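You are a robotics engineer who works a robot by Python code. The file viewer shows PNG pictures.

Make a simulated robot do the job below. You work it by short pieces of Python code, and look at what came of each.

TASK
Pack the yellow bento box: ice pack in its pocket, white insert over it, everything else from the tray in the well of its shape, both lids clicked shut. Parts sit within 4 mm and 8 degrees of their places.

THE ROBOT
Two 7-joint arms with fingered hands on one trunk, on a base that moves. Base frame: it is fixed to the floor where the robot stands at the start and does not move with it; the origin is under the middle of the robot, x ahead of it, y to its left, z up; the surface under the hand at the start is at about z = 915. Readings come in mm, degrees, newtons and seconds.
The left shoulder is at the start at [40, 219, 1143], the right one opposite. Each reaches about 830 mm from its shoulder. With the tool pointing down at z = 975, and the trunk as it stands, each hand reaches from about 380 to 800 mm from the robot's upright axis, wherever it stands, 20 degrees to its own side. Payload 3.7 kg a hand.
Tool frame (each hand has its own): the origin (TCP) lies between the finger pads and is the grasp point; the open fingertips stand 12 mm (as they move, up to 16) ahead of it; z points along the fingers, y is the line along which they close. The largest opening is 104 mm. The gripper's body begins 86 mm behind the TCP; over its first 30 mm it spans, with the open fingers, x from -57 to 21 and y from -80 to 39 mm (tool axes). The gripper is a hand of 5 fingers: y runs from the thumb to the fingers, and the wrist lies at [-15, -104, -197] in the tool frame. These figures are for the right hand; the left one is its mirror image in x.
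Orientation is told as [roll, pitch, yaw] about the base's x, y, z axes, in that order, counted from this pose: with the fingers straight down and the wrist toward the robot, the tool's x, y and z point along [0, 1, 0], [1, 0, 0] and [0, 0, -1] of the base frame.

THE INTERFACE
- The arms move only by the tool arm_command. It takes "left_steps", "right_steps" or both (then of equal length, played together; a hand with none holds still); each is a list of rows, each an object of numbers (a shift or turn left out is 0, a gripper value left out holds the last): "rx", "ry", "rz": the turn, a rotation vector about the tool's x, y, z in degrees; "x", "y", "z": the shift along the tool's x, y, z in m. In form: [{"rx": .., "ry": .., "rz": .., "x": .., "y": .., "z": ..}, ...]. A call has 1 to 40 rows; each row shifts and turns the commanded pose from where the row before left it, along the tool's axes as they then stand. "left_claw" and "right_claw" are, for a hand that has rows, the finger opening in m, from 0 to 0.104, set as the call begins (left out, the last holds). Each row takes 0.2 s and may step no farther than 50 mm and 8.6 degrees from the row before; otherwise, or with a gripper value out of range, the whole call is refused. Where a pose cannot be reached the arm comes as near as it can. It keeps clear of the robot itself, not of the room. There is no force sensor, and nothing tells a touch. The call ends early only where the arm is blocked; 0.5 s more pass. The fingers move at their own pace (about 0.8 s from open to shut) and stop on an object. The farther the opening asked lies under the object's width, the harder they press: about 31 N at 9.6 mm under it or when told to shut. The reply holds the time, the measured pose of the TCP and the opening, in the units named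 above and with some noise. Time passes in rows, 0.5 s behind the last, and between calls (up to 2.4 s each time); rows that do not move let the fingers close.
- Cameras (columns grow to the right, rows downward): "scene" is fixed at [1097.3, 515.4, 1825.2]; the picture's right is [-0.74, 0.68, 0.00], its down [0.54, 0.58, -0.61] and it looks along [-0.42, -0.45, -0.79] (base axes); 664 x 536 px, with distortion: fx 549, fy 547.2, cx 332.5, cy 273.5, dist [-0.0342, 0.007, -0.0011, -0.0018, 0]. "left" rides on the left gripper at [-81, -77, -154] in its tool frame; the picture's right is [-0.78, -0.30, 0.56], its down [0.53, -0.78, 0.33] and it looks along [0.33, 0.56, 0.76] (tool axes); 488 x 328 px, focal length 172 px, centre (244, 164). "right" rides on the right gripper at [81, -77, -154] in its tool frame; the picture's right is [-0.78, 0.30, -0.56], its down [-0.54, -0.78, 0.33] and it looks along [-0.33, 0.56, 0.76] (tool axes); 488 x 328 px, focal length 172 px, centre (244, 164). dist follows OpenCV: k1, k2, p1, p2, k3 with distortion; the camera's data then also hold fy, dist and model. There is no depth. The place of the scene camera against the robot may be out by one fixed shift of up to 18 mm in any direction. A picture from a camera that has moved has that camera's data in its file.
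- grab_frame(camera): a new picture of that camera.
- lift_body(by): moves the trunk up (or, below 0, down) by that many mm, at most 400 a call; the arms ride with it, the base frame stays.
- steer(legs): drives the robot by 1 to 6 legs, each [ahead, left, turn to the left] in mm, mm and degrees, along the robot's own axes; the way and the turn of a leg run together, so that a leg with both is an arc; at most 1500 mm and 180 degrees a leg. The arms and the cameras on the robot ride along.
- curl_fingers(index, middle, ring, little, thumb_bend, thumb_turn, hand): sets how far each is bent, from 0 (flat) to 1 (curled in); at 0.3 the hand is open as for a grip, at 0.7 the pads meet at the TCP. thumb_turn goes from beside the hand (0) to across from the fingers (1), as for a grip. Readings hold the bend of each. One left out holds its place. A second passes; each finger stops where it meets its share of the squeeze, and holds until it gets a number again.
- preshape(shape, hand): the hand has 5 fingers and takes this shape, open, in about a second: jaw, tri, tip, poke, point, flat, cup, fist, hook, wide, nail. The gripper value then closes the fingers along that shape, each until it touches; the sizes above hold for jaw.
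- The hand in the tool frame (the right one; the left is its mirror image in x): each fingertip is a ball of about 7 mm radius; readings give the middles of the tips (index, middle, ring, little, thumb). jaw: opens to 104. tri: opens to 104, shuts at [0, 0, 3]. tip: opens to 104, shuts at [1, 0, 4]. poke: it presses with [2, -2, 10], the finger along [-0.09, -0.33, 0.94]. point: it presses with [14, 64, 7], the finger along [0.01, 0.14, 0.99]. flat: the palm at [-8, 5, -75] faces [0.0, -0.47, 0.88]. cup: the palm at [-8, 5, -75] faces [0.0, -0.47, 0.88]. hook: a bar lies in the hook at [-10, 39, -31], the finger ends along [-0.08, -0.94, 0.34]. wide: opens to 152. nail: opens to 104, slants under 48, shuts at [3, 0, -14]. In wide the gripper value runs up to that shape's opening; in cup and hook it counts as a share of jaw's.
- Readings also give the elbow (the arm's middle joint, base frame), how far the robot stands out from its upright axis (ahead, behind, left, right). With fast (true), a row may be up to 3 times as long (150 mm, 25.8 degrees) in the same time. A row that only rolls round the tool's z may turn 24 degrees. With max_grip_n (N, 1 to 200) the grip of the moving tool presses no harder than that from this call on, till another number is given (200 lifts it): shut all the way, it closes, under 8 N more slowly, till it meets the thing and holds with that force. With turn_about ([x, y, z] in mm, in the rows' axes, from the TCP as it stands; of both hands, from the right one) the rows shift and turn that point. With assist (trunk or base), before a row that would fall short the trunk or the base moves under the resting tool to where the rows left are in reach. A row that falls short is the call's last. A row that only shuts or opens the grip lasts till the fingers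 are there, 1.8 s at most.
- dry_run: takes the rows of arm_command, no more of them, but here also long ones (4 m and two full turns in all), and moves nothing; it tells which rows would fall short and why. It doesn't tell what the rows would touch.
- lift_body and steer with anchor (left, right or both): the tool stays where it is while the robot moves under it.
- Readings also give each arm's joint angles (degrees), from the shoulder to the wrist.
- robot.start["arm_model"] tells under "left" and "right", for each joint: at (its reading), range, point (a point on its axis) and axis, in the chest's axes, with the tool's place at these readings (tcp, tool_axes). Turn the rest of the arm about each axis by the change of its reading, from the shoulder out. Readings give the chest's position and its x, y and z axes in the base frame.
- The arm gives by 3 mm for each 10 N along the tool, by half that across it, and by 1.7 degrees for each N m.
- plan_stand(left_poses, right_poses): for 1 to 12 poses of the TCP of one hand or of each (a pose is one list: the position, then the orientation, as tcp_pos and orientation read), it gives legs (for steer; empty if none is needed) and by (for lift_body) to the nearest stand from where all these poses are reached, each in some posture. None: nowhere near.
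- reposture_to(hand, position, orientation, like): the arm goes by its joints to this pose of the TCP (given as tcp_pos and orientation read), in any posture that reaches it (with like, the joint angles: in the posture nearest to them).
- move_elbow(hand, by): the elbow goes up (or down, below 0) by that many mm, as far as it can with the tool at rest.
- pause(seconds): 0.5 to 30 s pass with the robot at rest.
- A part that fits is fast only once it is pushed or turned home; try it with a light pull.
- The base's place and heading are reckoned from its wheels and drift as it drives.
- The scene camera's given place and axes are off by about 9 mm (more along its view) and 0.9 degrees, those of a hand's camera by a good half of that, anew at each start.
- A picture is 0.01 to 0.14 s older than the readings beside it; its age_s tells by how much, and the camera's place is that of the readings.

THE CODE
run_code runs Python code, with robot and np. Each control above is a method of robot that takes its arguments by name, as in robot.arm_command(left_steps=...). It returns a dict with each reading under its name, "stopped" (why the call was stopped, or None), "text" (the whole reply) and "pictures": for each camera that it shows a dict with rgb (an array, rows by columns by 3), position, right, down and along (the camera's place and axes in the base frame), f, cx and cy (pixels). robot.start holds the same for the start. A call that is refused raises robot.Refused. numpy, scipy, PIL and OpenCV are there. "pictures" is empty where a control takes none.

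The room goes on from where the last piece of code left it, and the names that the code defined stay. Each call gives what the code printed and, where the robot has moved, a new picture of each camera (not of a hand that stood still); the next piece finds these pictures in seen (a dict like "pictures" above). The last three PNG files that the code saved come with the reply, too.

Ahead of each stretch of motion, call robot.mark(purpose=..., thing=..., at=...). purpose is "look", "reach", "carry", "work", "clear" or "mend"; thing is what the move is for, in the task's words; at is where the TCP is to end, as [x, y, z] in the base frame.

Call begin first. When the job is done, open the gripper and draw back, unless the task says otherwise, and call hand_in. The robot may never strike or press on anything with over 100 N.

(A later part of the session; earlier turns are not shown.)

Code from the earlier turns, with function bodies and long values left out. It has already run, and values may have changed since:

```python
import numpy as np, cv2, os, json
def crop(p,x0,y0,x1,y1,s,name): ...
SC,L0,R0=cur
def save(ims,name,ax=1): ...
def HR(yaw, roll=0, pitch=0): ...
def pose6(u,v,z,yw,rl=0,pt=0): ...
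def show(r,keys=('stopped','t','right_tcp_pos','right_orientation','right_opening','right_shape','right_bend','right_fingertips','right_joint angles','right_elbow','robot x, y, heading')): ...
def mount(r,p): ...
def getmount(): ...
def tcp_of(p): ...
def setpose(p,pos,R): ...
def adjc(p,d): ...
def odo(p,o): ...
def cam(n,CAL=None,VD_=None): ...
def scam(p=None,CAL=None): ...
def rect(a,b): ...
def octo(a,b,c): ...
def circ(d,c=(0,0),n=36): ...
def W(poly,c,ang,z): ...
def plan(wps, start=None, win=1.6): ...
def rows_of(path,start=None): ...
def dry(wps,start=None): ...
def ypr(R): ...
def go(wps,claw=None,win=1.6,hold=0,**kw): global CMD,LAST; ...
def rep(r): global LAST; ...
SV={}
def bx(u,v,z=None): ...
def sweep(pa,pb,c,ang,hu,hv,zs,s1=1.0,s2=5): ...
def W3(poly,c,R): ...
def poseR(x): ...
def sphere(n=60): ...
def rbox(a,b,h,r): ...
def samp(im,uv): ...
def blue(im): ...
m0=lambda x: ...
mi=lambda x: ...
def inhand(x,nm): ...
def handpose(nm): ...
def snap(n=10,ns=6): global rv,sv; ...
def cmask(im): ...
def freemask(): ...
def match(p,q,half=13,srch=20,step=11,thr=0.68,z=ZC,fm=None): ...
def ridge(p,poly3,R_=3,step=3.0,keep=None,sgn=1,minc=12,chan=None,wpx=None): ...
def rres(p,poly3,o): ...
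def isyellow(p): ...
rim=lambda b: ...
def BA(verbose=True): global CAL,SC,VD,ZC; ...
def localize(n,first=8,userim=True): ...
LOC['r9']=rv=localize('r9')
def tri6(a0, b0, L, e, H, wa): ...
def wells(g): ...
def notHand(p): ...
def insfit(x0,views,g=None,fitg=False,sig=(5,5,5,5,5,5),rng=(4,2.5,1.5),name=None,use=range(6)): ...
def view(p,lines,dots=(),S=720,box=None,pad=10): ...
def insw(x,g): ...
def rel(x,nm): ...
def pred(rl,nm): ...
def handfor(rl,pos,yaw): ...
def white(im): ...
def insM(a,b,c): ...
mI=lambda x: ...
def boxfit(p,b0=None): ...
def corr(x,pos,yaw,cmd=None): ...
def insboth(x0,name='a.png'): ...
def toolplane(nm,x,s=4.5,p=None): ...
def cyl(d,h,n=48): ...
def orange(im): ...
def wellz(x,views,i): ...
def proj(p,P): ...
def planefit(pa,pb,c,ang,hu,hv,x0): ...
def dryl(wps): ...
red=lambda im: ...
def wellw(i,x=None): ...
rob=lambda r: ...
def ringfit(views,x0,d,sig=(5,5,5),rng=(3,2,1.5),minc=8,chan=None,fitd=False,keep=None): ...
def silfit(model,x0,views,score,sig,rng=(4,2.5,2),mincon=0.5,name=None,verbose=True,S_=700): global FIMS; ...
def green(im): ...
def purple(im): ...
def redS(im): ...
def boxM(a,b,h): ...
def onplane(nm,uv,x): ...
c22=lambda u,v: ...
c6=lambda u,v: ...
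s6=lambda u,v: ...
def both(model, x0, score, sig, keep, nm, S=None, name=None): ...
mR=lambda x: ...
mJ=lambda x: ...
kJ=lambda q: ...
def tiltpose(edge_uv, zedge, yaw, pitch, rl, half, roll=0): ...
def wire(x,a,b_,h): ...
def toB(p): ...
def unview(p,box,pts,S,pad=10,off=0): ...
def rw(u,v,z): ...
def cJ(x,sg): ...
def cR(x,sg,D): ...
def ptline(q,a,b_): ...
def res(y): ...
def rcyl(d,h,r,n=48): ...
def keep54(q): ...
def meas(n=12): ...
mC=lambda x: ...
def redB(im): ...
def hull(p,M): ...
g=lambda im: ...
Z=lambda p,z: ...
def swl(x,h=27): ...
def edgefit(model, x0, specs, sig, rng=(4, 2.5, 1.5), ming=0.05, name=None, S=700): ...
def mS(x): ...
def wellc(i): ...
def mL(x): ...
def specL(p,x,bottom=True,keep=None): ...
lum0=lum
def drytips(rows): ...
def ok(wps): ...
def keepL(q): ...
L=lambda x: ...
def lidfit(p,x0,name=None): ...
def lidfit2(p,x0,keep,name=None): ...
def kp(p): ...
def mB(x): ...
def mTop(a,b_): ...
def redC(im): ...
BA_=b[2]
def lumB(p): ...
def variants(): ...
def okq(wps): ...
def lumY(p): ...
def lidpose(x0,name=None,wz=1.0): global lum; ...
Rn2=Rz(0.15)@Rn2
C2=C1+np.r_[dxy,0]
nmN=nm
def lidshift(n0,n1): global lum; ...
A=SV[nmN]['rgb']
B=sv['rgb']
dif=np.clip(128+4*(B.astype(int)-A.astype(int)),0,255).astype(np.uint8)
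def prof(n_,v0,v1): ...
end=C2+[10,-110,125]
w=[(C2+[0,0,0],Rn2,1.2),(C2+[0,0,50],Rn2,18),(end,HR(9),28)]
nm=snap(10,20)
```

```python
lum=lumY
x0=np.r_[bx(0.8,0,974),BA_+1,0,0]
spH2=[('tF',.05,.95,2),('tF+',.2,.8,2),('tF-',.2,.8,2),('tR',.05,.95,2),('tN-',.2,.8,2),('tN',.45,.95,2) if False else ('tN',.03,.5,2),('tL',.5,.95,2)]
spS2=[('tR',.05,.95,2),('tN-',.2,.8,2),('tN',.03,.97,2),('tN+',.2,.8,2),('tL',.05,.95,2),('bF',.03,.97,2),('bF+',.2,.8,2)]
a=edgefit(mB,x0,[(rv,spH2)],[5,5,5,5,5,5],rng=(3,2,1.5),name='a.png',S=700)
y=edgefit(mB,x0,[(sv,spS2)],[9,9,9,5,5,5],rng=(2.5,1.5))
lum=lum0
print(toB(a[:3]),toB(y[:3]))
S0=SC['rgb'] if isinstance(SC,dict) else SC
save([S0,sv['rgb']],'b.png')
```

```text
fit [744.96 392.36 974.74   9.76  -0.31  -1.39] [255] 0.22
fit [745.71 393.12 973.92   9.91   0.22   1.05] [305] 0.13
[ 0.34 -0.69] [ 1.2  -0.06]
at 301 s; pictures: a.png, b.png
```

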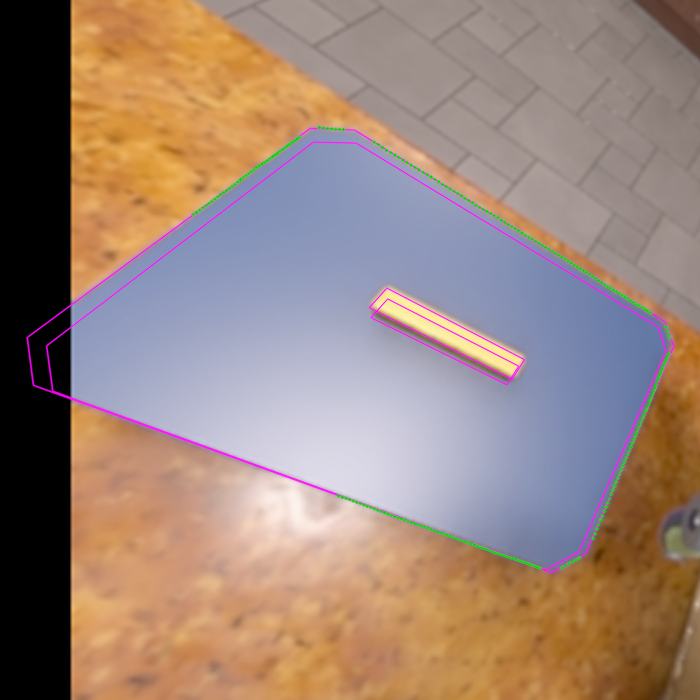

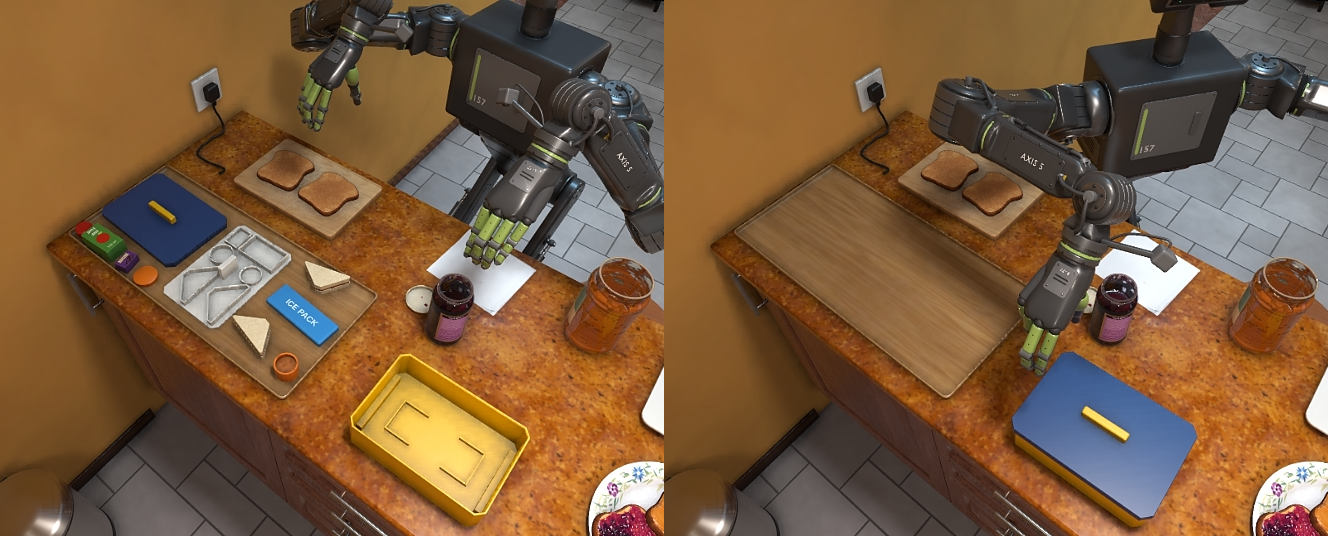

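Request:
hand_in()

```text
Handed in.
```

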